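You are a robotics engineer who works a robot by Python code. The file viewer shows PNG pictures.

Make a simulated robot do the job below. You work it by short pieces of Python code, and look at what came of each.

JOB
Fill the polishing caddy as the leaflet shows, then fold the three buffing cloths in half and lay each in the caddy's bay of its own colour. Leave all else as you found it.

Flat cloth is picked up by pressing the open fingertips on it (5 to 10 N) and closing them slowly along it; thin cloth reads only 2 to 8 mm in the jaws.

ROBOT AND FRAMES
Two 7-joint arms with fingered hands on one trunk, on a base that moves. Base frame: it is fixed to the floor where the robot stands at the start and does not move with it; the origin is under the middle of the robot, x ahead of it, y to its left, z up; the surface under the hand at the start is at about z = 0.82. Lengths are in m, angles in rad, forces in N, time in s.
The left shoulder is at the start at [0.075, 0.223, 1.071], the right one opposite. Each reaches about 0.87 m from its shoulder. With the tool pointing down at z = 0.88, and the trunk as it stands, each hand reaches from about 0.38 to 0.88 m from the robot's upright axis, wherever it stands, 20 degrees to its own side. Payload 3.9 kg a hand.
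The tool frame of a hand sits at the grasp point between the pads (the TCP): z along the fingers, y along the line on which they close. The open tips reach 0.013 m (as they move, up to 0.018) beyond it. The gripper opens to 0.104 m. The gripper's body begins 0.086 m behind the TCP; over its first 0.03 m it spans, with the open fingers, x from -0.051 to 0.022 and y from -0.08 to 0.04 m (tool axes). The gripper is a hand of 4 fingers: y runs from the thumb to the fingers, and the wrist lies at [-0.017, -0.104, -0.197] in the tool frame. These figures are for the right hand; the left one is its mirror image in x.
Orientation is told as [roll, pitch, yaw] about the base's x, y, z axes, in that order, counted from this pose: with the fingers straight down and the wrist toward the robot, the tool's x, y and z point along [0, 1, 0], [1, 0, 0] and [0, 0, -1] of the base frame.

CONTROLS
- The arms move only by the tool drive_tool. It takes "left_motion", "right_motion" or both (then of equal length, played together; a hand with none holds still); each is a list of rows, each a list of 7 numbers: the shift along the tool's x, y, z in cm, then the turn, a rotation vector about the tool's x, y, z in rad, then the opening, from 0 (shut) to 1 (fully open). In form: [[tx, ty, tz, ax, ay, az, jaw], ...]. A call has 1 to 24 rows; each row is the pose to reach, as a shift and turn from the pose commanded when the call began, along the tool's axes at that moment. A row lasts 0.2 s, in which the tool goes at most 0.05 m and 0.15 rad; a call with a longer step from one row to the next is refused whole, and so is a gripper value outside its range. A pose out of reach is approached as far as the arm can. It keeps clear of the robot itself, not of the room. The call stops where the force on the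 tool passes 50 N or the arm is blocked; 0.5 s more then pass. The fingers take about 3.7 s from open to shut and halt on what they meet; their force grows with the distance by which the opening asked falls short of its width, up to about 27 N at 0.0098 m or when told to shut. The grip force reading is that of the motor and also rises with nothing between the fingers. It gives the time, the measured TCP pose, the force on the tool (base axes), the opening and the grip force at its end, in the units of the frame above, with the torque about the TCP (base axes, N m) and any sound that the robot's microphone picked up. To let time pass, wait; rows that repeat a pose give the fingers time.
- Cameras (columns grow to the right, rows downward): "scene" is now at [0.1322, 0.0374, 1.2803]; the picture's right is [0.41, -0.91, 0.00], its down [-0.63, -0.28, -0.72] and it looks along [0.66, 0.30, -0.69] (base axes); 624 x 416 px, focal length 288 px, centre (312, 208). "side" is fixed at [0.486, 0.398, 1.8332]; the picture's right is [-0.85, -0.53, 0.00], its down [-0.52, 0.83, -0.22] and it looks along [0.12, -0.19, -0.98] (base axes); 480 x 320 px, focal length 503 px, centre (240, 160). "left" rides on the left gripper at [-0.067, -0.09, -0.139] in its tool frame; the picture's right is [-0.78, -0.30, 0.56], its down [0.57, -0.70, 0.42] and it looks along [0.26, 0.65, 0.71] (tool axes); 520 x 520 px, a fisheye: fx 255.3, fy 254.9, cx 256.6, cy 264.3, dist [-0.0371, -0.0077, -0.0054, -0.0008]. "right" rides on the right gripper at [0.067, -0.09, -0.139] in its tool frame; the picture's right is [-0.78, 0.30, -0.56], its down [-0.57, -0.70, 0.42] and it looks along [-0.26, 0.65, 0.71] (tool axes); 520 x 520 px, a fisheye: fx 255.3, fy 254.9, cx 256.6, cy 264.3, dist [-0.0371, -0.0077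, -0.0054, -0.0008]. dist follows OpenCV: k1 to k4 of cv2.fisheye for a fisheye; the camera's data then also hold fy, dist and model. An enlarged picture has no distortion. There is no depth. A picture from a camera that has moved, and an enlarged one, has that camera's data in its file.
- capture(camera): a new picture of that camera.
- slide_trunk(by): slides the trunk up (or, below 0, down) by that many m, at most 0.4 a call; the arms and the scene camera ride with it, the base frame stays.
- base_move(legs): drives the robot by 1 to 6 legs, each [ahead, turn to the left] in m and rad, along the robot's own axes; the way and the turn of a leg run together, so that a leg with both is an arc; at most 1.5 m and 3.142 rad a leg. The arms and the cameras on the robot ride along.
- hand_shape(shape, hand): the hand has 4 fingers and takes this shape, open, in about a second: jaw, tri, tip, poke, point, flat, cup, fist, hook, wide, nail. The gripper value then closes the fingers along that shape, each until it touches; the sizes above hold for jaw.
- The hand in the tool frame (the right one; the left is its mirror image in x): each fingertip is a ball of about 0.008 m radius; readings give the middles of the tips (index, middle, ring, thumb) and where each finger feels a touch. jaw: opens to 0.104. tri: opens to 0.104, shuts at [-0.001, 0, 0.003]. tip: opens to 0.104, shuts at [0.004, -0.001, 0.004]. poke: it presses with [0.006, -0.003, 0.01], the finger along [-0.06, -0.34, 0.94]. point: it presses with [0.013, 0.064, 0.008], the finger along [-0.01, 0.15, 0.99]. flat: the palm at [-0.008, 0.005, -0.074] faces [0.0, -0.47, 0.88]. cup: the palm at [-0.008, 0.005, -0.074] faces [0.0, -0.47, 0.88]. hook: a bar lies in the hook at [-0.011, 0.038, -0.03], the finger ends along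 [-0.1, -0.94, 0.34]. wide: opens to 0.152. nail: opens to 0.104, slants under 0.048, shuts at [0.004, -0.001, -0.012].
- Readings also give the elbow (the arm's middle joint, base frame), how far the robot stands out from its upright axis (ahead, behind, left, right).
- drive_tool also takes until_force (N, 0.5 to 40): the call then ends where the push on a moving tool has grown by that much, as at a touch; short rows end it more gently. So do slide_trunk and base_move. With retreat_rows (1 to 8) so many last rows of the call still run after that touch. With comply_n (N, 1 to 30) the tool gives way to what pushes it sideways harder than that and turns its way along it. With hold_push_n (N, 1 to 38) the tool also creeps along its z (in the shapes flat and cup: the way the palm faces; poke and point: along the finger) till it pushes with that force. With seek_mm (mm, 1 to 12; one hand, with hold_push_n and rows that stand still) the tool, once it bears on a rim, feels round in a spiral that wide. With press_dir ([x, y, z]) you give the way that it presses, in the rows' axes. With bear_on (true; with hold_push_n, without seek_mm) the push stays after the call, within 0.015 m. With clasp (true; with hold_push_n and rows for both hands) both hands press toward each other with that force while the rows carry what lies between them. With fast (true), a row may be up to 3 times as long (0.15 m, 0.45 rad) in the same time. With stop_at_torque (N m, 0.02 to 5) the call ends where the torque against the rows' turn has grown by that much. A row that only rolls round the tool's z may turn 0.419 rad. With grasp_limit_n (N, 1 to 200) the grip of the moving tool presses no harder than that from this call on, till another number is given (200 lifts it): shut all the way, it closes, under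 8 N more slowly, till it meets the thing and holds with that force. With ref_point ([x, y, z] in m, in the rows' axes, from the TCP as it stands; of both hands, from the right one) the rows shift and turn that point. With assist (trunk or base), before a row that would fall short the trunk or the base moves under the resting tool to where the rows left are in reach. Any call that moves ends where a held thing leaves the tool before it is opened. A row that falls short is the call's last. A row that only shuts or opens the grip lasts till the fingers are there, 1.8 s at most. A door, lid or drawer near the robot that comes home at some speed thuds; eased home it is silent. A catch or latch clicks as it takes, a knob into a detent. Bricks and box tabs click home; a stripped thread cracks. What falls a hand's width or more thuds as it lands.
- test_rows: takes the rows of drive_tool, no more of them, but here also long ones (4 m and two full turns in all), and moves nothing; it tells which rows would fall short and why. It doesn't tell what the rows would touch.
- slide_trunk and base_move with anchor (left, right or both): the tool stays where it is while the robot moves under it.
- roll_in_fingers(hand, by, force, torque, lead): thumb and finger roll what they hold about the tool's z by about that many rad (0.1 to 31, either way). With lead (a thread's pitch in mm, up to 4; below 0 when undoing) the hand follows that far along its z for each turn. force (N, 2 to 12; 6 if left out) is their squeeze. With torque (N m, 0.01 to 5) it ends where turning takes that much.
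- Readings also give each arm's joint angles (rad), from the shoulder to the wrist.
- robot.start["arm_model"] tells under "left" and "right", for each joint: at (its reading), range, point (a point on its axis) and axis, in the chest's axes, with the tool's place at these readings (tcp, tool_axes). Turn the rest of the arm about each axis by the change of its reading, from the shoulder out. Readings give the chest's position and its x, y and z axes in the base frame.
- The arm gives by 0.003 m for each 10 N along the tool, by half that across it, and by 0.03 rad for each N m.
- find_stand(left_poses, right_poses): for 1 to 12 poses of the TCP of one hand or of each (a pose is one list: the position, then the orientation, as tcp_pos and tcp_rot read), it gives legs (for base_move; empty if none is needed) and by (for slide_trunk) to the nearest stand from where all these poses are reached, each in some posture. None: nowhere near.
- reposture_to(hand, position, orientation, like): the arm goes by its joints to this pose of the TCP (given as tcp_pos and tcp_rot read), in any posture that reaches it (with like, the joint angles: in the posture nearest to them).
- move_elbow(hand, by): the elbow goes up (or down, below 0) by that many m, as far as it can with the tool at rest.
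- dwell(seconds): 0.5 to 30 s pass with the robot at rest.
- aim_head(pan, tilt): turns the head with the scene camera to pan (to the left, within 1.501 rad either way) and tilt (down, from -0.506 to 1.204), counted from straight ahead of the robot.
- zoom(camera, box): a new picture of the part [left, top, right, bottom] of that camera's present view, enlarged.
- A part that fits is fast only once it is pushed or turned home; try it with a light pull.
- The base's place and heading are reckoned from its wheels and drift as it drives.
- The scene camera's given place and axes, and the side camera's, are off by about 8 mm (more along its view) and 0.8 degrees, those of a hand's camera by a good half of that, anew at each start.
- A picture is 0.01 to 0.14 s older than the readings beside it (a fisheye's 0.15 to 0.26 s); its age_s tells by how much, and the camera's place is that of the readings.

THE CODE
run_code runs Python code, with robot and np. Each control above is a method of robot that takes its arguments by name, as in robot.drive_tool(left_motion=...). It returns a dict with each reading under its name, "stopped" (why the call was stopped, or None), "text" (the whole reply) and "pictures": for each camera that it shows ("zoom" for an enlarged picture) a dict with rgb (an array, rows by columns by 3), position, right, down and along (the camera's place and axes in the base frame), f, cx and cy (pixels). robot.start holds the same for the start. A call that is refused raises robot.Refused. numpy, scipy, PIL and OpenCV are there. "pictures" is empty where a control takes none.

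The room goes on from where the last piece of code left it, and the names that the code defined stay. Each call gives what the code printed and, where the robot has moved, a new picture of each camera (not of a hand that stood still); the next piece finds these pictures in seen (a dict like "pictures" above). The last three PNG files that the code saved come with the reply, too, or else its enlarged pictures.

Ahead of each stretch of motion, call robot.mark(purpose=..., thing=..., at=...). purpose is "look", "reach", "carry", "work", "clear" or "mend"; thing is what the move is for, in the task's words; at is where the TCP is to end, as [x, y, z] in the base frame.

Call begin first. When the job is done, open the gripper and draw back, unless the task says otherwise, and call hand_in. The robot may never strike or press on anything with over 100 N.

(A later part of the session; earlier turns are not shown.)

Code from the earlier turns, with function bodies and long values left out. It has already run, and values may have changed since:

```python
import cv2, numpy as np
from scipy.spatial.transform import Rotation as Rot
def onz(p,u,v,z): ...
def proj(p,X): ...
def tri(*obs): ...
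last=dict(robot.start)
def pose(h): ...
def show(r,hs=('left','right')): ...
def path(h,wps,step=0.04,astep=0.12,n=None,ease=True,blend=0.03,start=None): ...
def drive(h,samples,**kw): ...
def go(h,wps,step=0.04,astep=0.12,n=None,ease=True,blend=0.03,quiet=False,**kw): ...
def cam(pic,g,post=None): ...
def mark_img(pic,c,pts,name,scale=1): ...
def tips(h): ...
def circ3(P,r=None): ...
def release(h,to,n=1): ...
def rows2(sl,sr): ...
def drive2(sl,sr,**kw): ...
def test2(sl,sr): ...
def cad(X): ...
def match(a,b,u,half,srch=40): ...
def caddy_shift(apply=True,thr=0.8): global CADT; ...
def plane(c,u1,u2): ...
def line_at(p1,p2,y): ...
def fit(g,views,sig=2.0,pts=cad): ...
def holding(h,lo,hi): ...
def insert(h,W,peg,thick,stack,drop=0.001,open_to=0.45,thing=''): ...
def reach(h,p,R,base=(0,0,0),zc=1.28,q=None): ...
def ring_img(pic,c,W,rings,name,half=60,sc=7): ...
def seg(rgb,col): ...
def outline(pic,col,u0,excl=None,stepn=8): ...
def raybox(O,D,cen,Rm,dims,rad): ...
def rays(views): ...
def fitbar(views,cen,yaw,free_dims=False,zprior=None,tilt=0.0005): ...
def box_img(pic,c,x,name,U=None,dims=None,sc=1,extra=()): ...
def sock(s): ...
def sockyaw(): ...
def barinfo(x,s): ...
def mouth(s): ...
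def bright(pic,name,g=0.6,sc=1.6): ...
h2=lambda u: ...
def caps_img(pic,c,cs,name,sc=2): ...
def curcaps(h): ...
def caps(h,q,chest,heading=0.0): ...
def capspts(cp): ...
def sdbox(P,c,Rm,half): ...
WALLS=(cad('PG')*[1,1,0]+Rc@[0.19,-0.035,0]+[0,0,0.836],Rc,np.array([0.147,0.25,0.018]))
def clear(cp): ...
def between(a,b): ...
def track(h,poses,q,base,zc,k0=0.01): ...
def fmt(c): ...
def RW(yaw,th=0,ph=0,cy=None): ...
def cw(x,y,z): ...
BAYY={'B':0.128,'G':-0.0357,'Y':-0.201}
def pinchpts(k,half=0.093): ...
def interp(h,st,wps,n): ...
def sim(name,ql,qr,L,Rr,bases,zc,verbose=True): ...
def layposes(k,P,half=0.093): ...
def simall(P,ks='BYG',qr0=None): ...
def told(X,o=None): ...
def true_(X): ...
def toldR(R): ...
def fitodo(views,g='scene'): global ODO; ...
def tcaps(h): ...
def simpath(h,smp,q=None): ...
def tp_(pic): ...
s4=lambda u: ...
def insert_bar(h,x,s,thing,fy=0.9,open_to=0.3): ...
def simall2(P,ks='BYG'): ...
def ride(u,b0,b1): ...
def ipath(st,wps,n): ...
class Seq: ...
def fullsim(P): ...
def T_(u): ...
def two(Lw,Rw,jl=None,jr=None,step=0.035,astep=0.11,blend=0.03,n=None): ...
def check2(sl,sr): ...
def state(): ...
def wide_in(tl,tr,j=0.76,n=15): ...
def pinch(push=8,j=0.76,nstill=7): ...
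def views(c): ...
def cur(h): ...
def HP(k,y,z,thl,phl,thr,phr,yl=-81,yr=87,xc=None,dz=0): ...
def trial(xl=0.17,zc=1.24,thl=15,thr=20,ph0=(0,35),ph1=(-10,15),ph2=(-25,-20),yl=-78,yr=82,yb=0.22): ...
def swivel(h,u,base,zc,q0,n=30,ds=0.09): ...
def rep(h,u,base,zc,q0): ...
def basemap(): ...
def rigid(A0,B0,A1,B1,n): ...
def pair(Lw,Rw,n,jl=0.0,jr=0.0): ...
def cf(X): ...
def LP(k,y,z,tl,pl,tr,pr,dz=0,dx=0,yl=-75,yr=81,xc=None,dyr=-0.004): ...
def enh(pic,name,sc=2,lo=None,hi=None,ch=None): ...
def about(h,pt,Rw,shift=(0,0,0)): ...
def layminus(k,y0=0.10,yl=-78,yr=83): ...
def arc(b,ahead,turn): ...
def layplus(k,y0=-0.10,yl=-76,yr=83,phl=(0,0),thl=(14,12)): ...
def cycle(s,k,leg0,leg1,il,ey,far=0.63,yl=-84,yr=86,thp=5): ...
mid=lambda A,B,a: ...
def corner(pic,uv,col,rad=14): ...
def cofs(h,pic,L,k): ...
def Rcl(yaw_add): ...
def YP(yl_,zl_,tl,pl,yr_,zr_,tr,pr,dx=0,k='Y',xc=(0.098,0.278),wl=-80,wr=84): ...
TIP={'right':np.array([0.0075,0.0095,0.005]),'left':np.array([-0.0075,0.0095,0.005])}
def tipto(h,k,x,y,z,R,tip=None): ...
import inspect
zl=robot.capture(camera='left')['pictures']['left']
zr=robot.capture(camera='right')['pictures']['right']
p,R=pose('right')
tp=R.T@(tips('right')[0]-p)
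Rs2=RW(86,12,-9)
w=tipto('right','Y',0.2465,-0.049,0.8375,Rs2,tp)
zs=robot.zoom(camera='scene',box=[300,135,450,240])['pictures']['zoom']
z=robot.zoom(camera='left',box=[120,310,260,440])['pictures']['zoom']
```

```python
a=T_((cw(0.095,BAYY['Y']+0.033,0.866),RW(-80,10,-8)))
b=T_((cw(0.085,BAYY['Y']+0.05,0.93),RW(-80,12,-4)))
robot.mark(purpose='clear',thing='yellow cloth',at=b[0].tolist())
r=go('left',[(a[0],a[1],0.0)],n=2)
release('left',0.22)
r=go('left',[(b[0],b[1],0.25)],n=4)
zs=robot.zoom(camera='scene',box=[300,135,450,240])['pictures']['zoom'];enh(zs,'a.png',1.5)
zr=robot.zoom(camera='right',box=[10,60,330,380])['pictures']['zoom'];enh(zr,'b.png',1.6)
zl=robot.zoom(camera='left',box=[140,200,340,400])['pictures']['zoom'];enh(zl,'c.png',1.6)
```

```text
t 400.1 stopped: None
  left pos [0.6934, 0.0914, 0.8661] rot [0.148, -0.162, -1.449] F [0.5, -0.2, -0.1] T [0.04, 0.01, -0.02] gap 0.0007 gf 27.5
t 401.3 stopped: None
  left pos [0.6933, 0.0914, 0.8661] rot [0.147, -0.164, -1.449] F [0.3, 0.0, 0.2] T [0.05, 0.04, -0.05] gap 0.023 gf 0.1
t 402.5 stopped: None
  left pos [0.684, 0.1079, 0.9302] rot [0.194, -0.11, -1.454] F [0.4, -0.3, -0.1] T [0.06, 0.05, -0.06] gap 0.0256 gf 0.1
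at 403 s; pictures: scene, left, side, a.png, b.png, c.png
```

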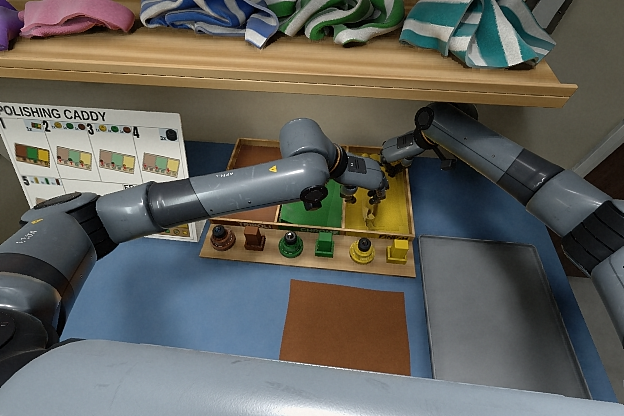

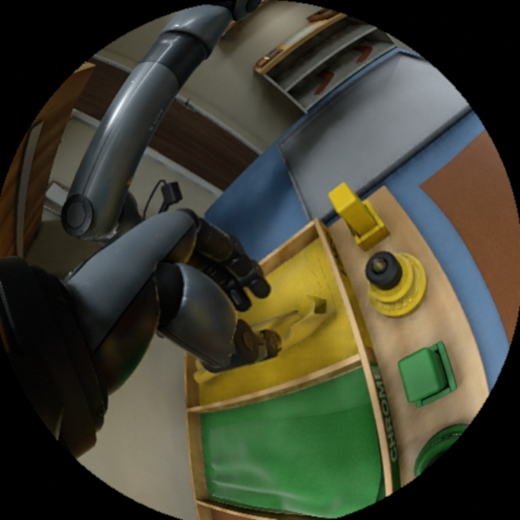

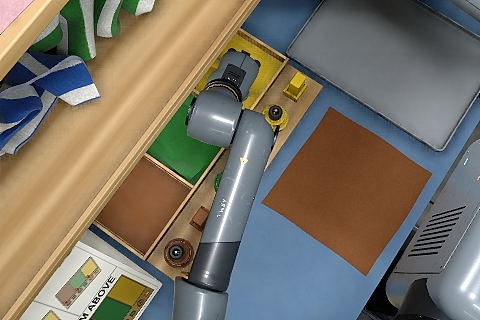

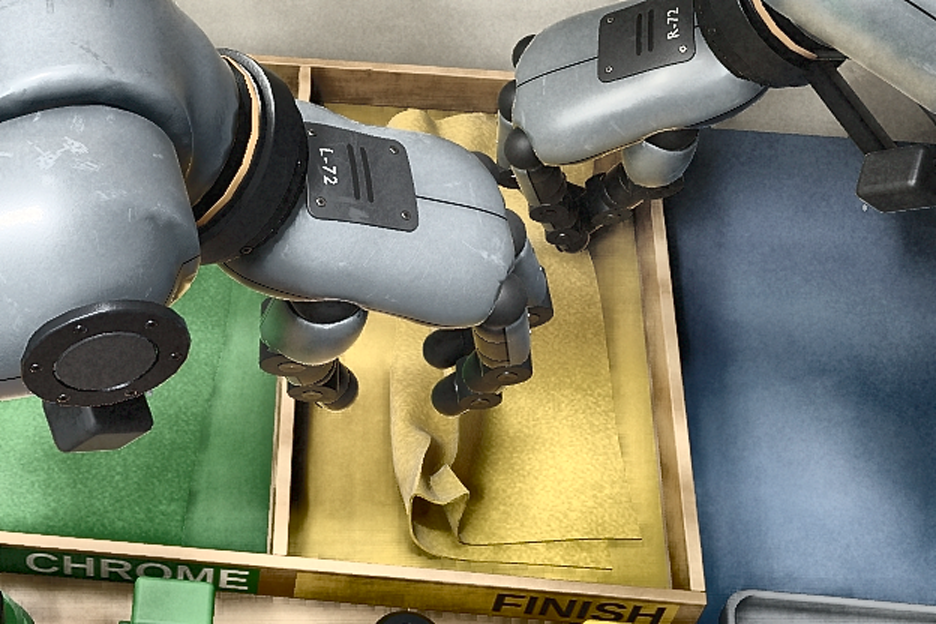

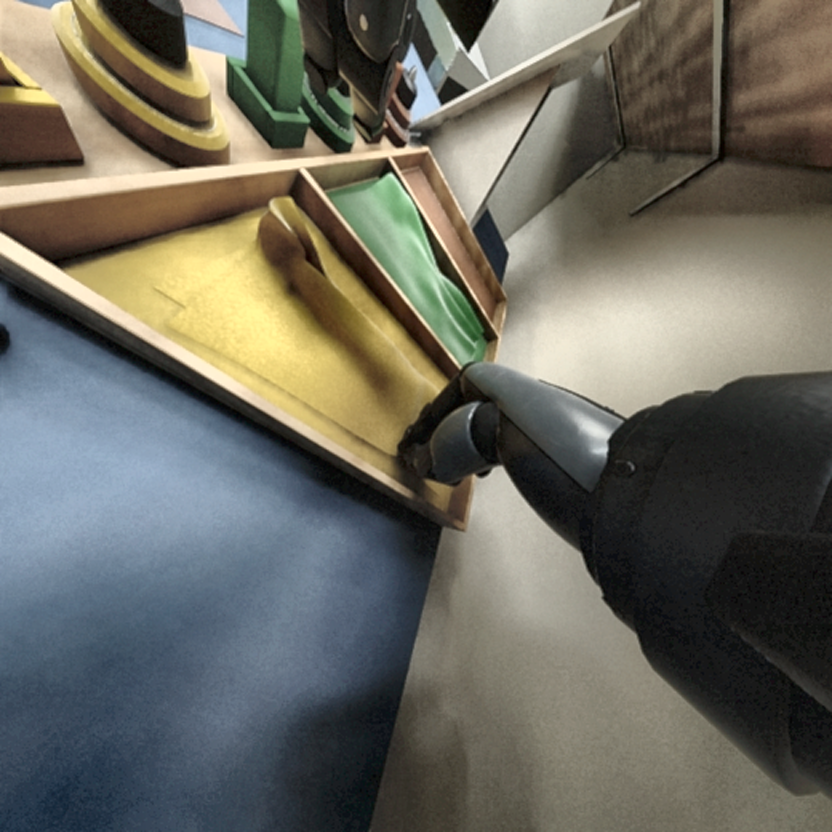

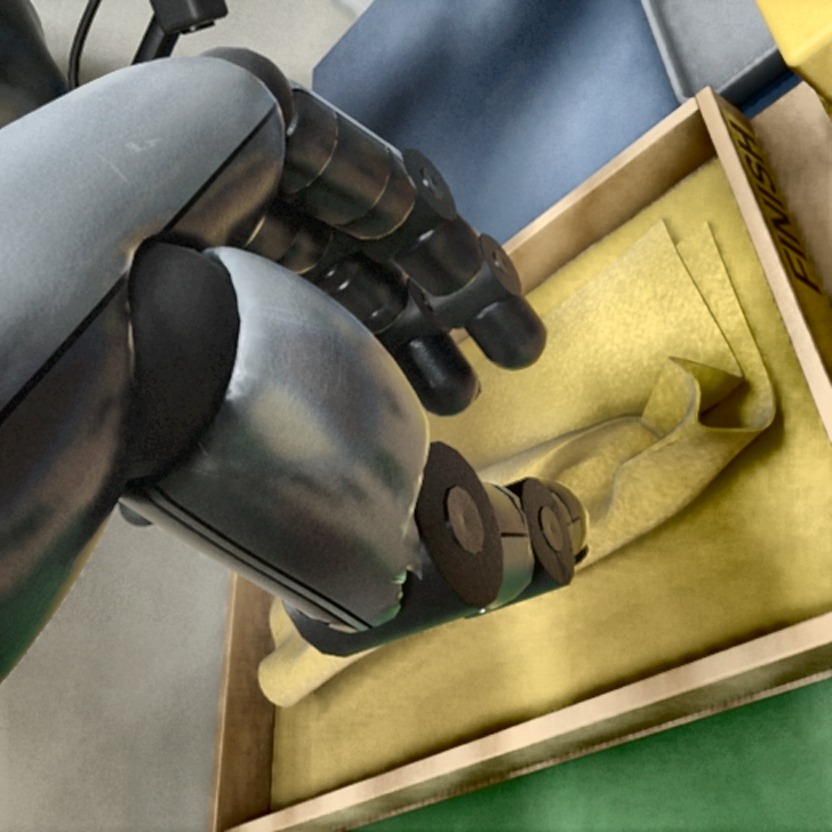

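```python
Y0=np.array([0,BAYY['Y'],0])
cs=cam(zs,'scene');cl=cam(zl,'left');cr=cam(zr,'right')
def S_(u,v,s=1.5): return (cs,u/s,v/s)
def L_(u,v,s=1.6): return (cl,u/s,v/s)
def R_(u,v,s=1.6): return (cr,u/s,v/s)
def cY(X): return np.round(cf(true_(X))-Y0,4)
print(zs['rgb'].shape,zl['rgb'].shape)
for nm,o in dict(topNR=(S_(640,540),L_(665,219)),botNL=(S_(612,568),L_(709,222)),ridgeA=(S_(446,464),L_(671,357)),ridgeB=(S_(470,493),L_(742,378)),ridgeC=(S_(412,495),L_(697,427))).items():
    X,res=tri(*o);print(nm,cY(X),res)
for nm,o,z in [('botfold near',S_(420,550),0.835),('mid fold',S_(392,440),0.836),('mid fold',S_(392,370),0.836),('far upper',S_(390,120),0.845)]:
    print(nm,cY(onz(*o,z)))
for nm,o,z in [('l far upper',L_(275,700),0.84),('l mid',L_(590,560),0.833),('l mid',L_(680,510),0.833),('l near',L_(772,425),0.833)]:
    print(nm,cY(onz(*o,z)))
print([cY(t) for t in tips('left')])
```

```text
(416, 624, 3) (520, 520, 3)
topNR [ 0.0869 -0.0661  0.8325] [0.0001 0.0001]
botNL [ 0.0718 -0.0536  0.8323] [0.0002 0.0002]
ridgeA [0.0707 0.0245 0.8918] [0.0043 0.0043]
ridgeB [0.0778 0.0118 0.8539] [0.0096 0.0096]
ridgeC [0.0775 0.0328 0.8669] [0.0007 0.0007]
botfold near [0.071  0.0252 0.835 ]
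mid fold [0.1248 0.0374 0.836 ]
mid fold [0.1628 0.0378 0.836 ]
far upper [0.3095 0.0414 0.845 ]
l far upper [0.3191 0.037  0.84  ]
l mid [0.1477 0.0368 0.833 ]
l mid [0.1106 0.0347 0.833 ]
l near [0.0739 0.0236 0.833 ]
[array([0.0811, 0.0271, 0.9266]), array([0.0992, 0.0309, 0.9311]), array([0.1013, 0.0653, 0.9873]), array([0.0822, 0.0695, 0.9249])]
at 403 s; pictures: none, as the robot has not moved
```

```python
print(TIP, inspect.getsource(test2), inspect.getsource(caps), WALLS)
tl=np.array(TIP['left'])
W=[tipto('left','Y',0.095,-0.025,0.905,RW(-82,10,-4)),tipto('left','Y',0.095,-0.036,0.862,RW(-82,10,-2)),tipto('left','Y',0.095,-0.01,0.852,RW(-82,10,2)),tipto('left','Y',0.095,0.03,0.846,RW(-82,10,8)),tipto('left','Y',0.095,0.046,0.842,RW(-82,10,11))]
sl=path('left',[(W[0][0],W[0][1],0.0)]+[(w[0],w[1],0) for w in W[1:]],n=14,blend=0.012)
pr,Rr=pose('right');sr=[(pr,Rr,0)]*len(sl)
check2(sl,sr)
```

```text
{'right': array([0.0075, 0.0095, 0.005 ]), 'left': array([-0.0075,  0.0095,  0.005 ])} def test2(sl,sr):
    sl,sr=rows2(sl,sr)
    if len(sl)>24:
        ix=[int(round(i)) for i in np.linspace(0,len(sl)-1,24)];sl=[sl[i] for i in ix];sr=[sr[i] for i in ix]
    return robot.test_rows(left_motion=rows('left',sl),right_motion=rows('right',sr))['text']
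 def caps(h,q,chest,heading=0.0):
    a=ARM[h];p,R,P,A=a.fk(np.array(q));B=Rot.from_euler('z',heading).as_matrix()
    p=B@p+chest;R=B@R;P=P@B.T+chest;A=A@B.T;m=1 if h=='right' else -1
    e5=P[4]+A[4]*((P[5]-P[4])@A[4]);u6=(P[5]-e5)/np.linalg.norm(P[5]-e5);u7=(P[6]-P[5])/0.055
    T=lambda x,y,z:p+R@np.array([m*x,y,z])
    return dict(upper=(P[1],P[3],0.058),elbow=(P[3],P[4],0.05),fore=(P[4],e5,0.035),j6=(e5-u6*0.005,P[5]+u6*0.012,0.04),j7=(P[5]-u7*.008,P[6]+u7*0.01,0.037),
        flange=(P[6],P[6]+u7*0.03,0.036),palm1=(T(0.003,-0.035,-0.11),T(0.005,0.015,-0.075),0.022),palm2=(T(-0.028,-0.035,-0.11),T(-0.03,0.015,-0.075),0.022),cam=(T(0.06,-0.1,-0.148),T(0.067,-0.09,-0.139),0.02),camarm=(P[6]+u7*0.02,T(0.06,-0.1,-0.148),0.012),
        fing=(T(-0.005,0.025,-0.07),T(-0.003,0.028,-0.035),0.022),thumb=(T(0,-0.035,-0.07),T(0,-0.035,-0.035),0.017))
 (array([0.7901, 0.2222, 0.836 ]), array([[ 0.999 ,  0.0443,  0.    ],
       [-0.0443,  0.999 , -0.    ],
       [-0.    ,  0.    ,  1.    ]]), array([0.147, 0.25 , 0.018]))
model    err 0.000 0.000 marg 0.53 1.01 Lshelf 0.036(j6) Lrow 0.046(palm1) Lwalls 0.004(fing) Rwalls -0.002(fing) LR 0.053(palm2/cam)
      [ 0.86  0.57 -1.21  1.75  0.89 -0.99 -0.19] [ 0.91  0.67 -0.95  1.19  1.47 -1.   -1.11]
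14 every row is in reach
at 406 s; pictures: scene, side
```

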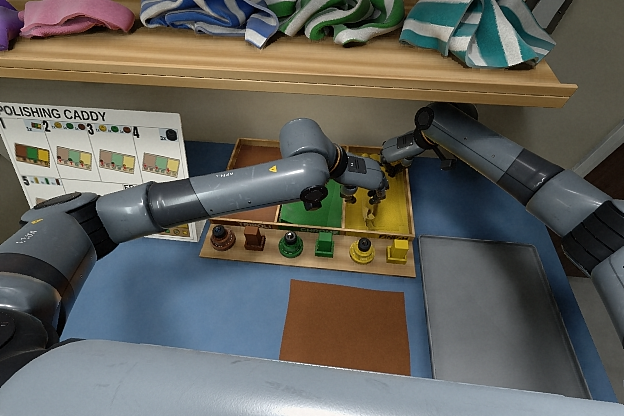

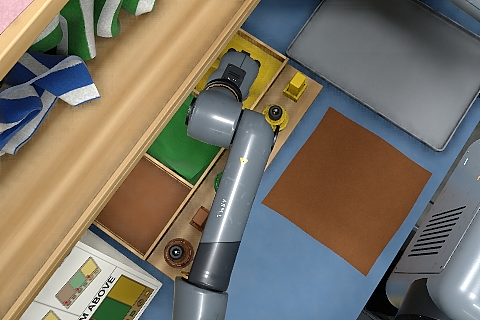

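```python
tl=np.array([-0.0073,0.0021,0.0037])
f=lambda x,y,z,ph:tipto('left','Y',x,y,z,RW(-82,10,ph),tl)
W=[f(0.09,-0.025,0.91,-4),f(0.09,-0.037,0.864,-2),f(0.09,-0.01,0.852,2),f(0.09,0.025,0.847,8),f(0.09,0.04,0.843,11)]
robot.mark(purpose='work',thing='yellow cloth',at=W[-1][0].tolist())
sl=path('left',[(w[0],w[1],0) for w in W],n=17,blend=0.012)
sl=[(p,R,0.0) for p,R,j in sl]
r=drive('left',sl,until_force=4);show(r,('left',))
print([cY(t) for t in tips('left')])
zs=robot.zoom(camera='scene',box=[300,135,450,240])['pictures']['zoom'];enh(zs,'a.png',1.5)
zr=robot.zoom(camera='right',box=[30,60,300,330])['pictures']['zoom'];enh(zr,'b.png',1.6)
zl=robot.zoom(camera='left',box=[140,230,340,430])['pictures']['zoom'];enh(zl,'c.png',1.6)
```

```text
t 413.7 stopped: None
  left pos [0.6955, 0.1006, 0.8482] rot [0.201, 0.171, -1.478] F [0.3, -0.3, 0.0] T [0.01, 0.03, -0.02] gap 0.0 gf 27.6
[array([0.0913, 0.0392, 0.8425]), array([0.1064, 0.0444, 0.8484]), array([0.1141, 0.0379, 0.9169]), array([0.0979, 0.0476, 0.8471])]
at 415 s; pictures: scene, left, side, a.png, b.png, c.png
```

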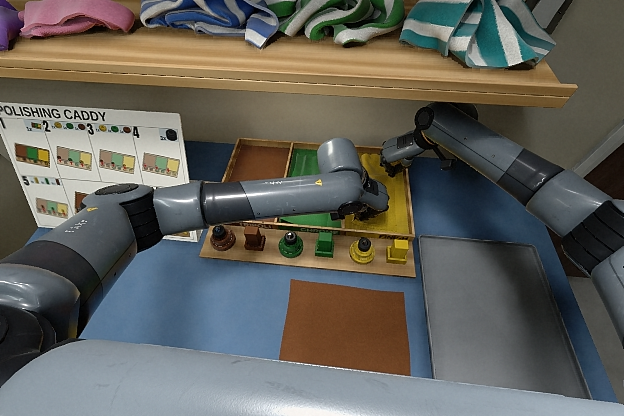

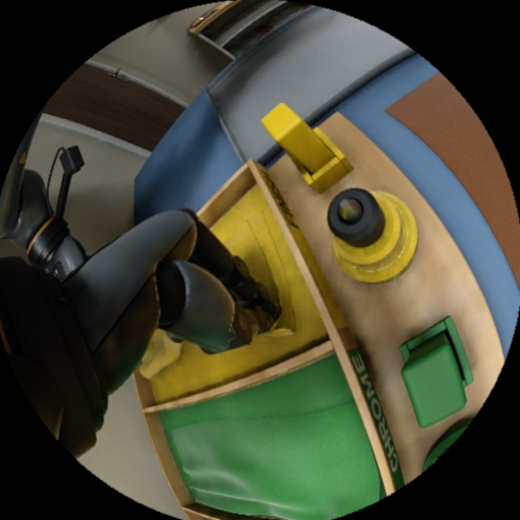

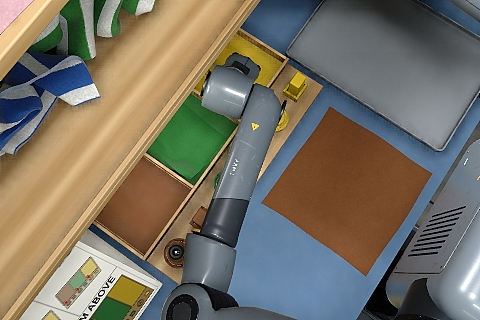

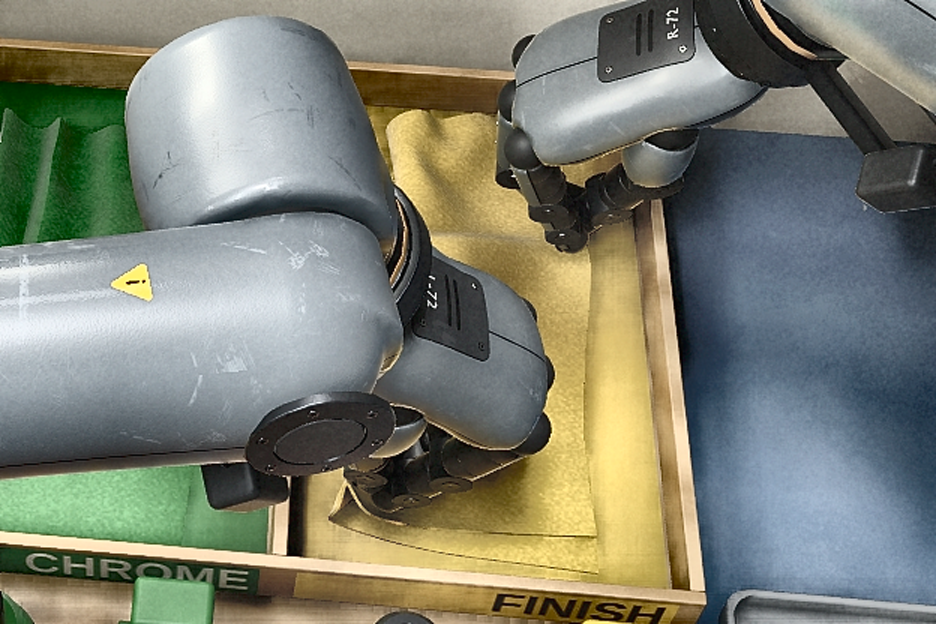

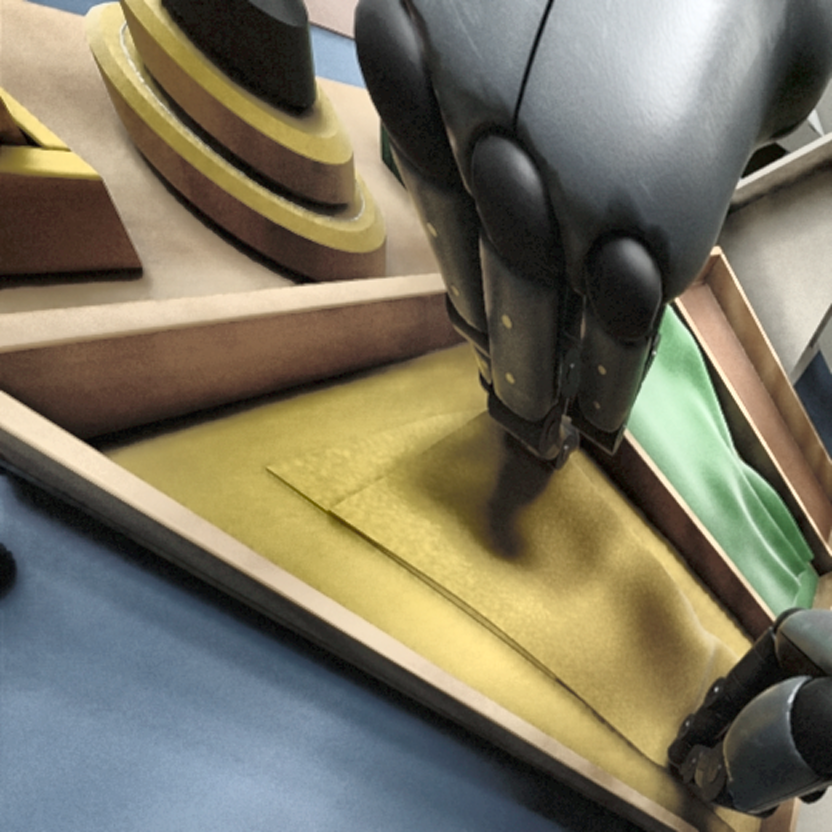

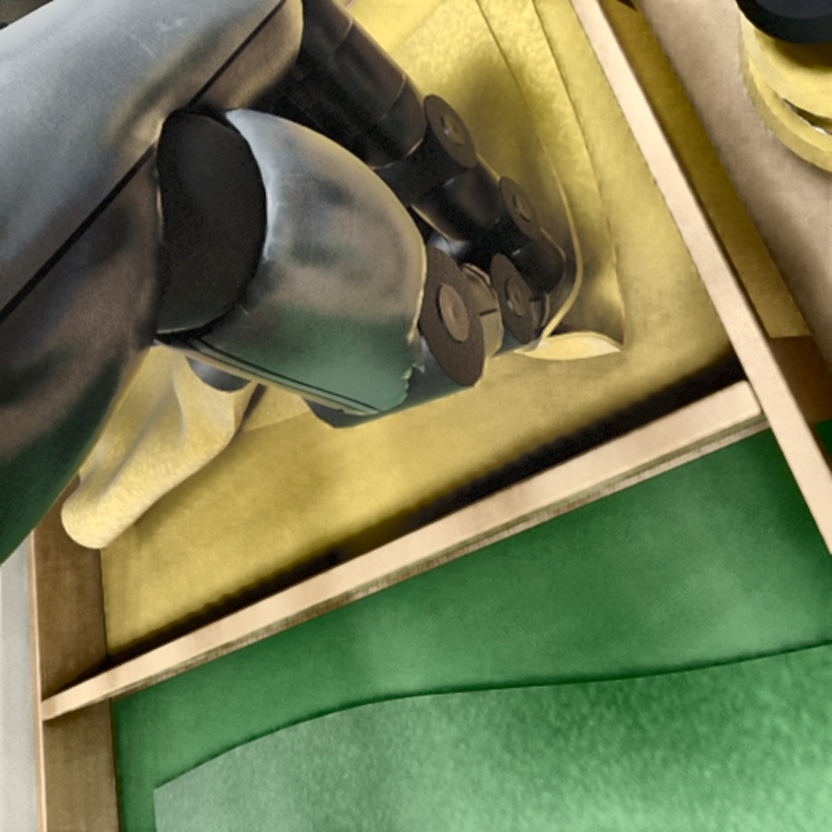

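```python
Lw=[(cw(0.096,BAYY['Y']+0.046,0.875),RW(-82,10,9)),(cw(0.085,BAYY['Y']+0.10,0.93),RW(-82,14,0)),(cw(0.075,BAYY['Y']+0.17,0.95),RW(-82,16,-4))]
pr,Rr=cur('right')
Rw=[(pr+[0,0.002,0.018],RW(86,12,-6)),(cw(0.265,BAYY['Y']-0.04,0.875),RW(86,13,0)),(cw(0.272,BAYY['Y']-0.035,0.885),RW(86,14,3))]
sl,sr=pair(Lw,Rw,8,0.0,0.0)
ok=check2(sl,sr)
```

```text
model    err 0.000 0.000 marg 0.28 1.00 Lshelf 0.029(j6) Lrow 0.046(palm1) Lwalls 0.014(fing) Rshelf 0.038(j6) Rwalls 0.006(fing)
      [ 0.61  1.13 -0.9   2.24  1.15 -0.76 -0.38] [ 0.91  0.66 -0.81  1.14  1.64 -1.01 -1.25]
8 every row is in reach
at 417 s; pictures: scene, side
```

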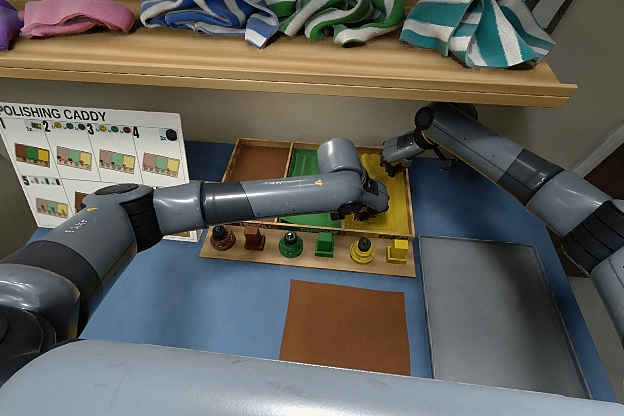

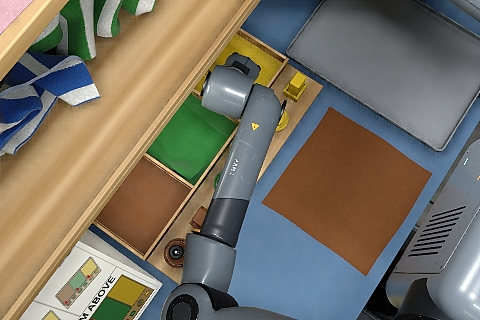

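```python
Lw=[(cw(0.096,BAYY['Y']+0.046,0.875),RW(-82,10,9)),(cw(0.085,BAYY['Y']+0.10,0.92),RW(-82,15,0)),(cw(0.07,BAYY['Y']+0.16,0.94),RW(-82,18,-6))]
Rw=[(pr+[0,0.002,0.018],RW(86,12,-6)),(cw(0.263,BAYY['Y']-0.04,0.878),RW(86,14,0)),(cw(0.268,BAYY['Y']-0.03,0.893),RW(86,15,6))]
sl,sr=pair(Lw,Rw,8,0.0,0.0)
robot.mark(purpose='clear',thing='yellow cloth',at=sl[-1][0].tolist())
r=drive2(sl,sr);state()
zs=robot.zoom(camera='scene',box=[320,135,440,240])['pictures']['zoom'];enh(zs,'a.png',1.6)
zr=robot.zoom(camera='right',box=[110,170,350,410])['pictures']['zoom'];enh(zr,'b.png',1.6)
zl=robot.zoom(camera='left',box=[140,150,360,370])['pictures']['zoom'];enh(zl,'c.png',1.6)
```

```text
t 418.9 stopped: None
  left pos [0.675, 0.2187, 0.9397] rot [0.298, -0.146, -1.485] F [0.1, -0.1, 0.2] T [0.06, 0.02, -0.05] gap 0.0 gf 3.0
  right pos [0.8626, 0.0193, 0.8927] rot [-0.26, -0.122, 1.455] F [0.2, 0.2, 0.4] T [-0.06, 0.01, 0.01] gap 0.0 gf 2.9
L [0.586, 1.127, -0.948, 2.251, 1.04, -0.677, -0.326] shelf 0.051(j6) 
R [0.873, 0.691, -0.773, 1.206, 1.662, -0.988, -1.257] shelf 0.035(j6) walls 0.052(thumb) (np.float64(0.195), 'fing', 'palm1') [0.183, 0.1856, 1.2432]
at 419 s; pictures: scene, right, left, side, a.png, b.png, c.png
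```

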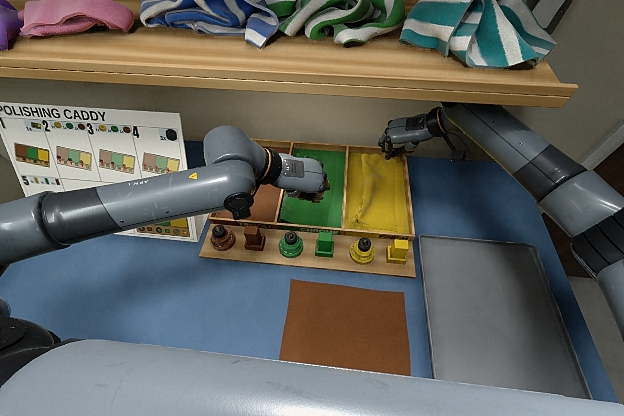

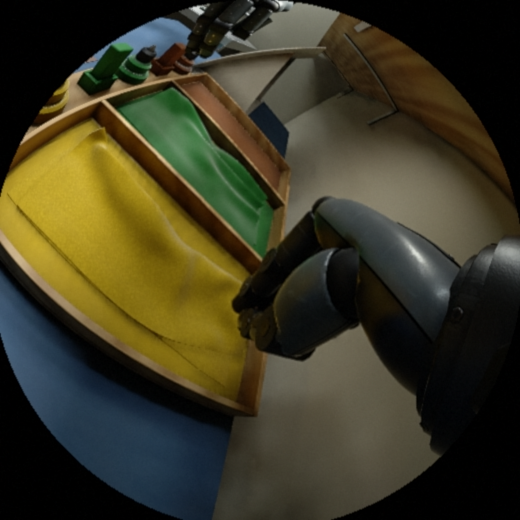

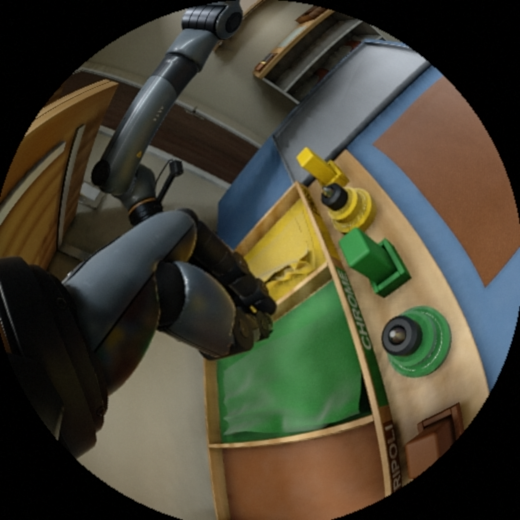

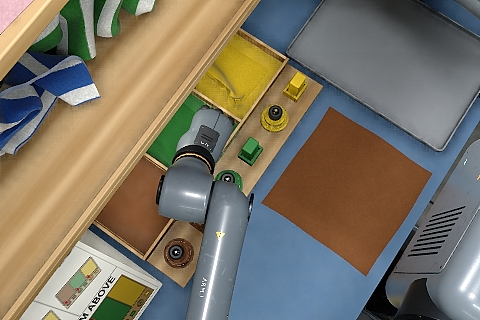

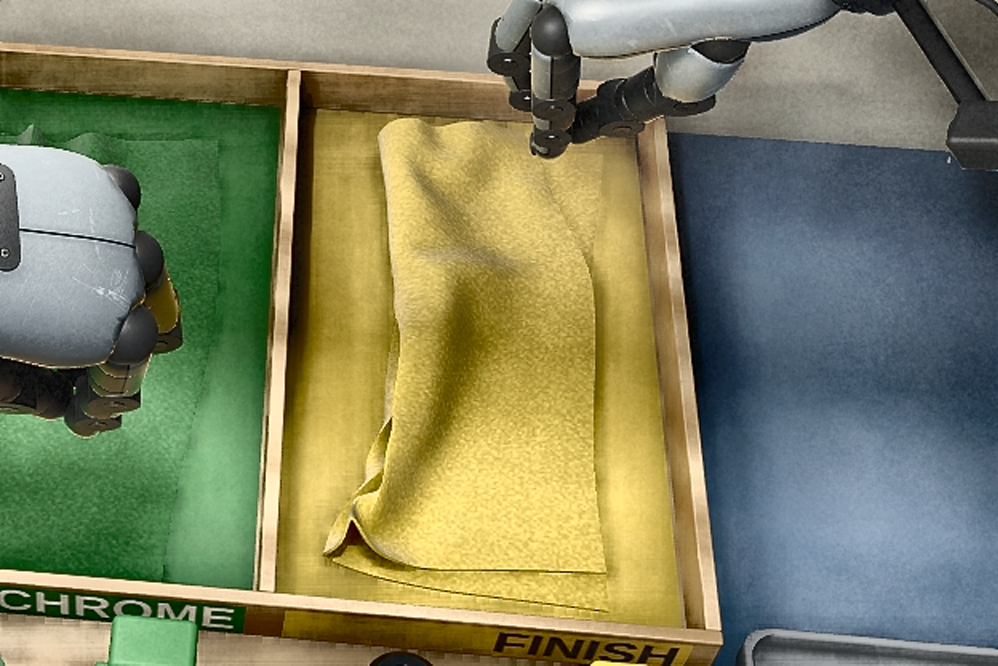

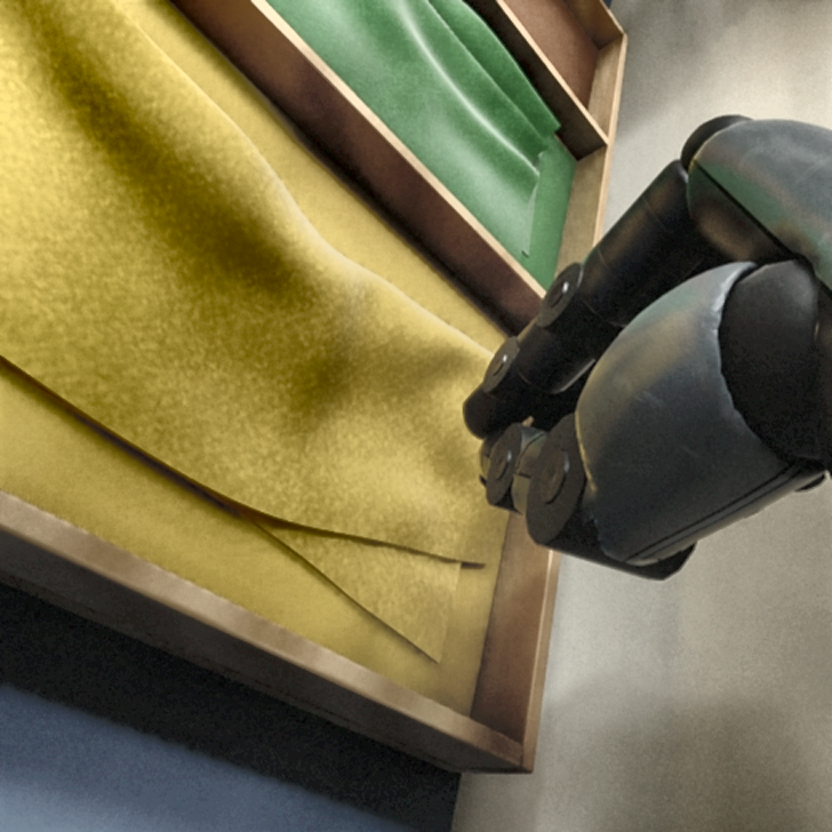

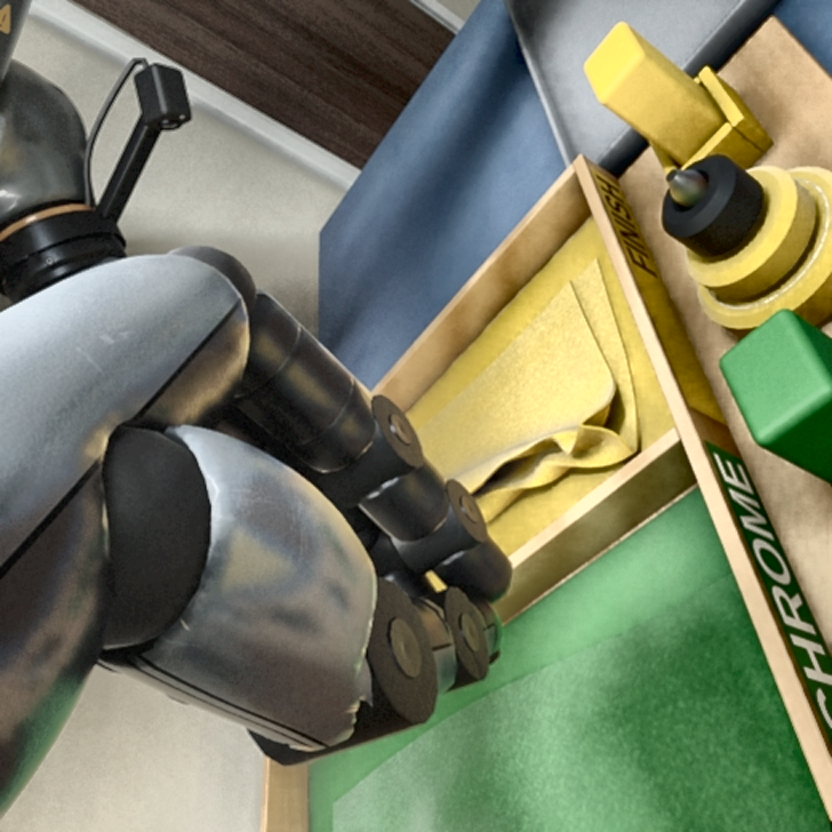

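```python
cs=cam(zs,'scene');cl=cam(zl,'left');cr=cam(zr,'right')
def oncurve(o,c2,poly,s=1.6):
    P=np.array(poly,float)/s;best=None
    for z in np.arange(0.828,0.885,0.0005):
        X=onz(*o,z);u=proj(c2,X)
        dm=min(np.linalg.norm(u-(a+(b-a)*np.clip((u-a)@(b-a)/((b-a)@(b-a)),0,1))) for a,b in zip(P[:-1],P[1:]))
        if best is None or dm<best[0]:best=(dm,X)
    return cY(best[1]),round(best[0],1)
sil=[(100,0),(150,40),(205,85),(255,150),(295,205),(330,250),(400,285),(490,350)]
for uv in [(386,470),(393,420),(398,370),(397,320),(392,260),(386,200),(380,140)]:
    print(uv,oncurve(S_(*uv,1.6),cr,sil))
for uv in [(367,470),(386,420),(390,370),(395,330)]: print('low',cY(onz(*S_(*uv,1.6),0.835)))
for nm,uv in dict(topfar=(486,565),botfar=(440,661),cross=(255,513)).items(): print(nm,cY(onz(*R_(*uv),0.833)))
for nm,uv in dict(topNR=(605,573),botNL=(606,609),tip=(325,555),h1=(595,450),h2=(596,300)).items(): print(nm,cY(onz(*S_(*uv,1.6),0.833)))
z1=robot.zoom(camera='scene',box=[345,150,405,230])['pictures']['zoom'];enh(z1,'a.png',2)
z2=robot.zoom(camera='left',box=[255,235,325,305])['pictures']['zoom'];enh(z2,'b.png',1.6)
z3=robot.zoom(camera='side',box=[190,25,290,120])['pictures']['zoom'];enh(z3,'c.png',2)
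```

```text
(386, 470) (array([0.1225, 0.0379, 0.8385]), np.float64(20.3))
(393, 420) (array([0.1392, 0.0367, 0.85  ]), np.float64(0.4))
(398, 370) (array([0.1634, 0.0352, 0.852 ]), np.float64(0.1))
(397, 320) (array([0.1983, 0.0345, 0.842 ]), np.float64(0.1))
(392, 260) (array([0.2341, 0.0365, 0.8395]), np.float64(0.3))
(386, 200) (array([0.2662, 0.0399, 0.843 ]), np.float64(0.0))
(380, 140) (array([0.2972, 0.0437, 0.849 ]), np.float64(13.6))
low [0.1242 0.0451 0.835 ]
low [0.1502 0.0377 0.835 ]
low [0.1766 0.0363 0.835 ]
low [0.1985 0.0344 0.835 ]
topfar [ 0.3222 -0.0286  0.833 ]
botfar [ 0.3118 -0.0635  0.833 ]
cross [ 0.2371 -0.0526  0.833 ]
topNR [ 0.0859 -0.0481  0.833 ]
botNL [ 0.0695 -0.0476  0.833 ]
tip [0.0831 0.0606 0.833 ]
h1 [ 0.145  -0.0475  0.833 ]
h2 [ 0.2256 -0.0522  0.833 ]
at 419 s; pictures: a.png, b.png, c.png
```

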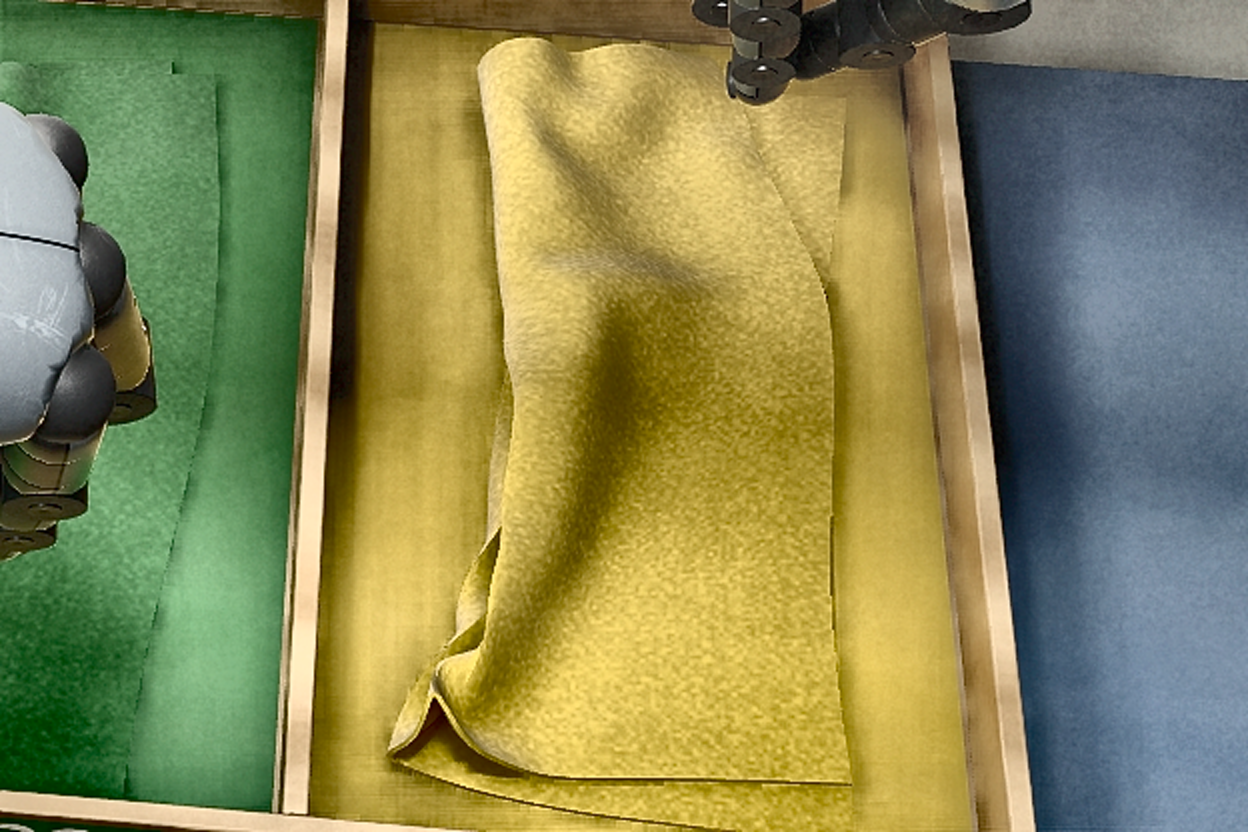

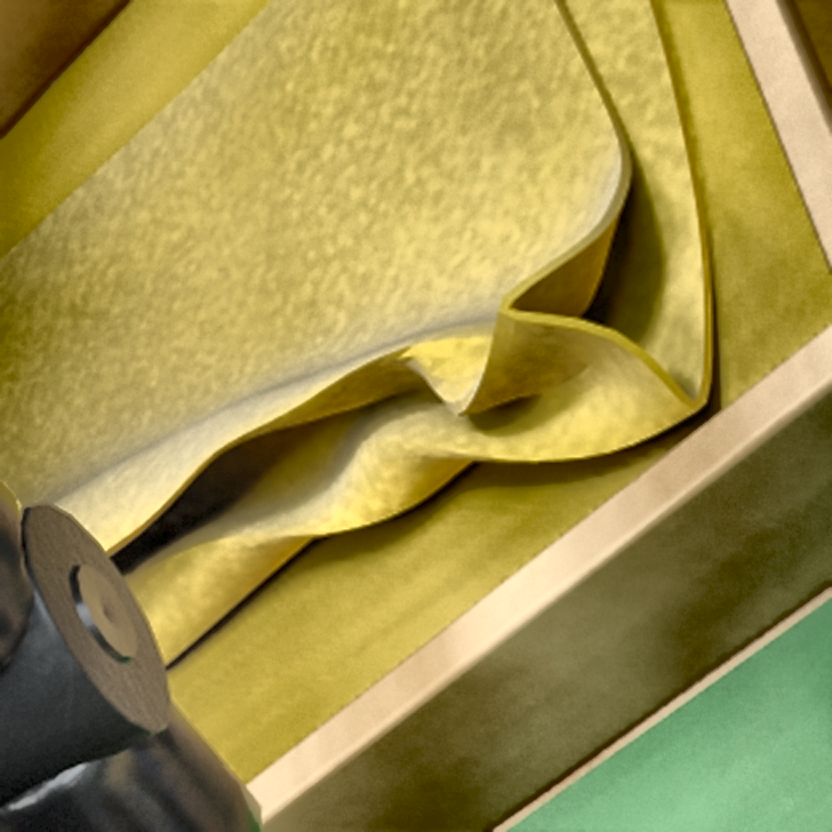

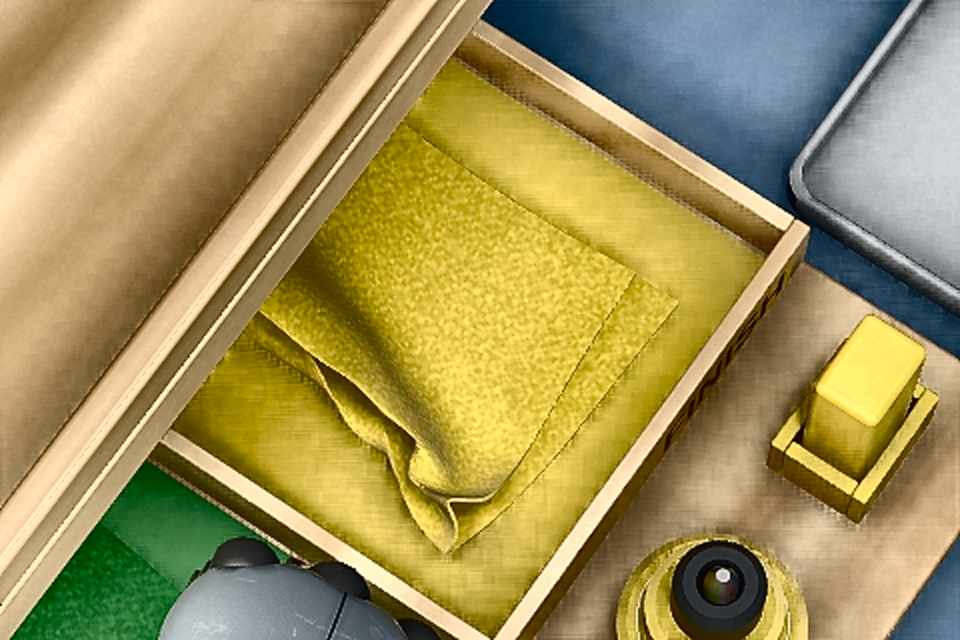

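```python
g=lambda x,y,z,ph:tipto('right','Y',x,y,z,RW(86,12,ph),tp)
W=[g(0.29,-0.025,0.855,0),g(0.291,-0.0255,0.841,-2),g(0.289,-0.05,0.838,-9)]
sr=path('right',[(w[0],w[1],0) for w in W],n=10,blend=0.005)
pl,Rl=pose('left');sl=[(pl,Rl,0)]*len(sr)
check2(sl,sr)
c=cam(z1,'scene');mark_img(z1,c,[told(cw(0.291,BAYY['Y']-0.0255,0.833)),told(cw(0.289,BAYY['Y']-0.05,0.833))],'a.png',2)
mark_img(zr,cr,[told(cw(0.291,BAYY['Y']-0.0255,0.833)),told(cw(0.289,BAYY['Y']-0.05,0.833))],'b.png',1.5)
```

```text
model    err 0.000 0.000 marg 0.26 0.70 Lshelf 0.050(j6) Rshelf 0.034(elbow) Rwalls -0.002(fing)
      [ 0.57  1.12 -0.93  2.25  1.04 -0.69 -0.34] [ 1.05  0.48 -0.92  0.79  1.52 -1.05 -1.31]
10 every row is in reach
at 419 s; pictures: scene, side, a.png, b.png
```

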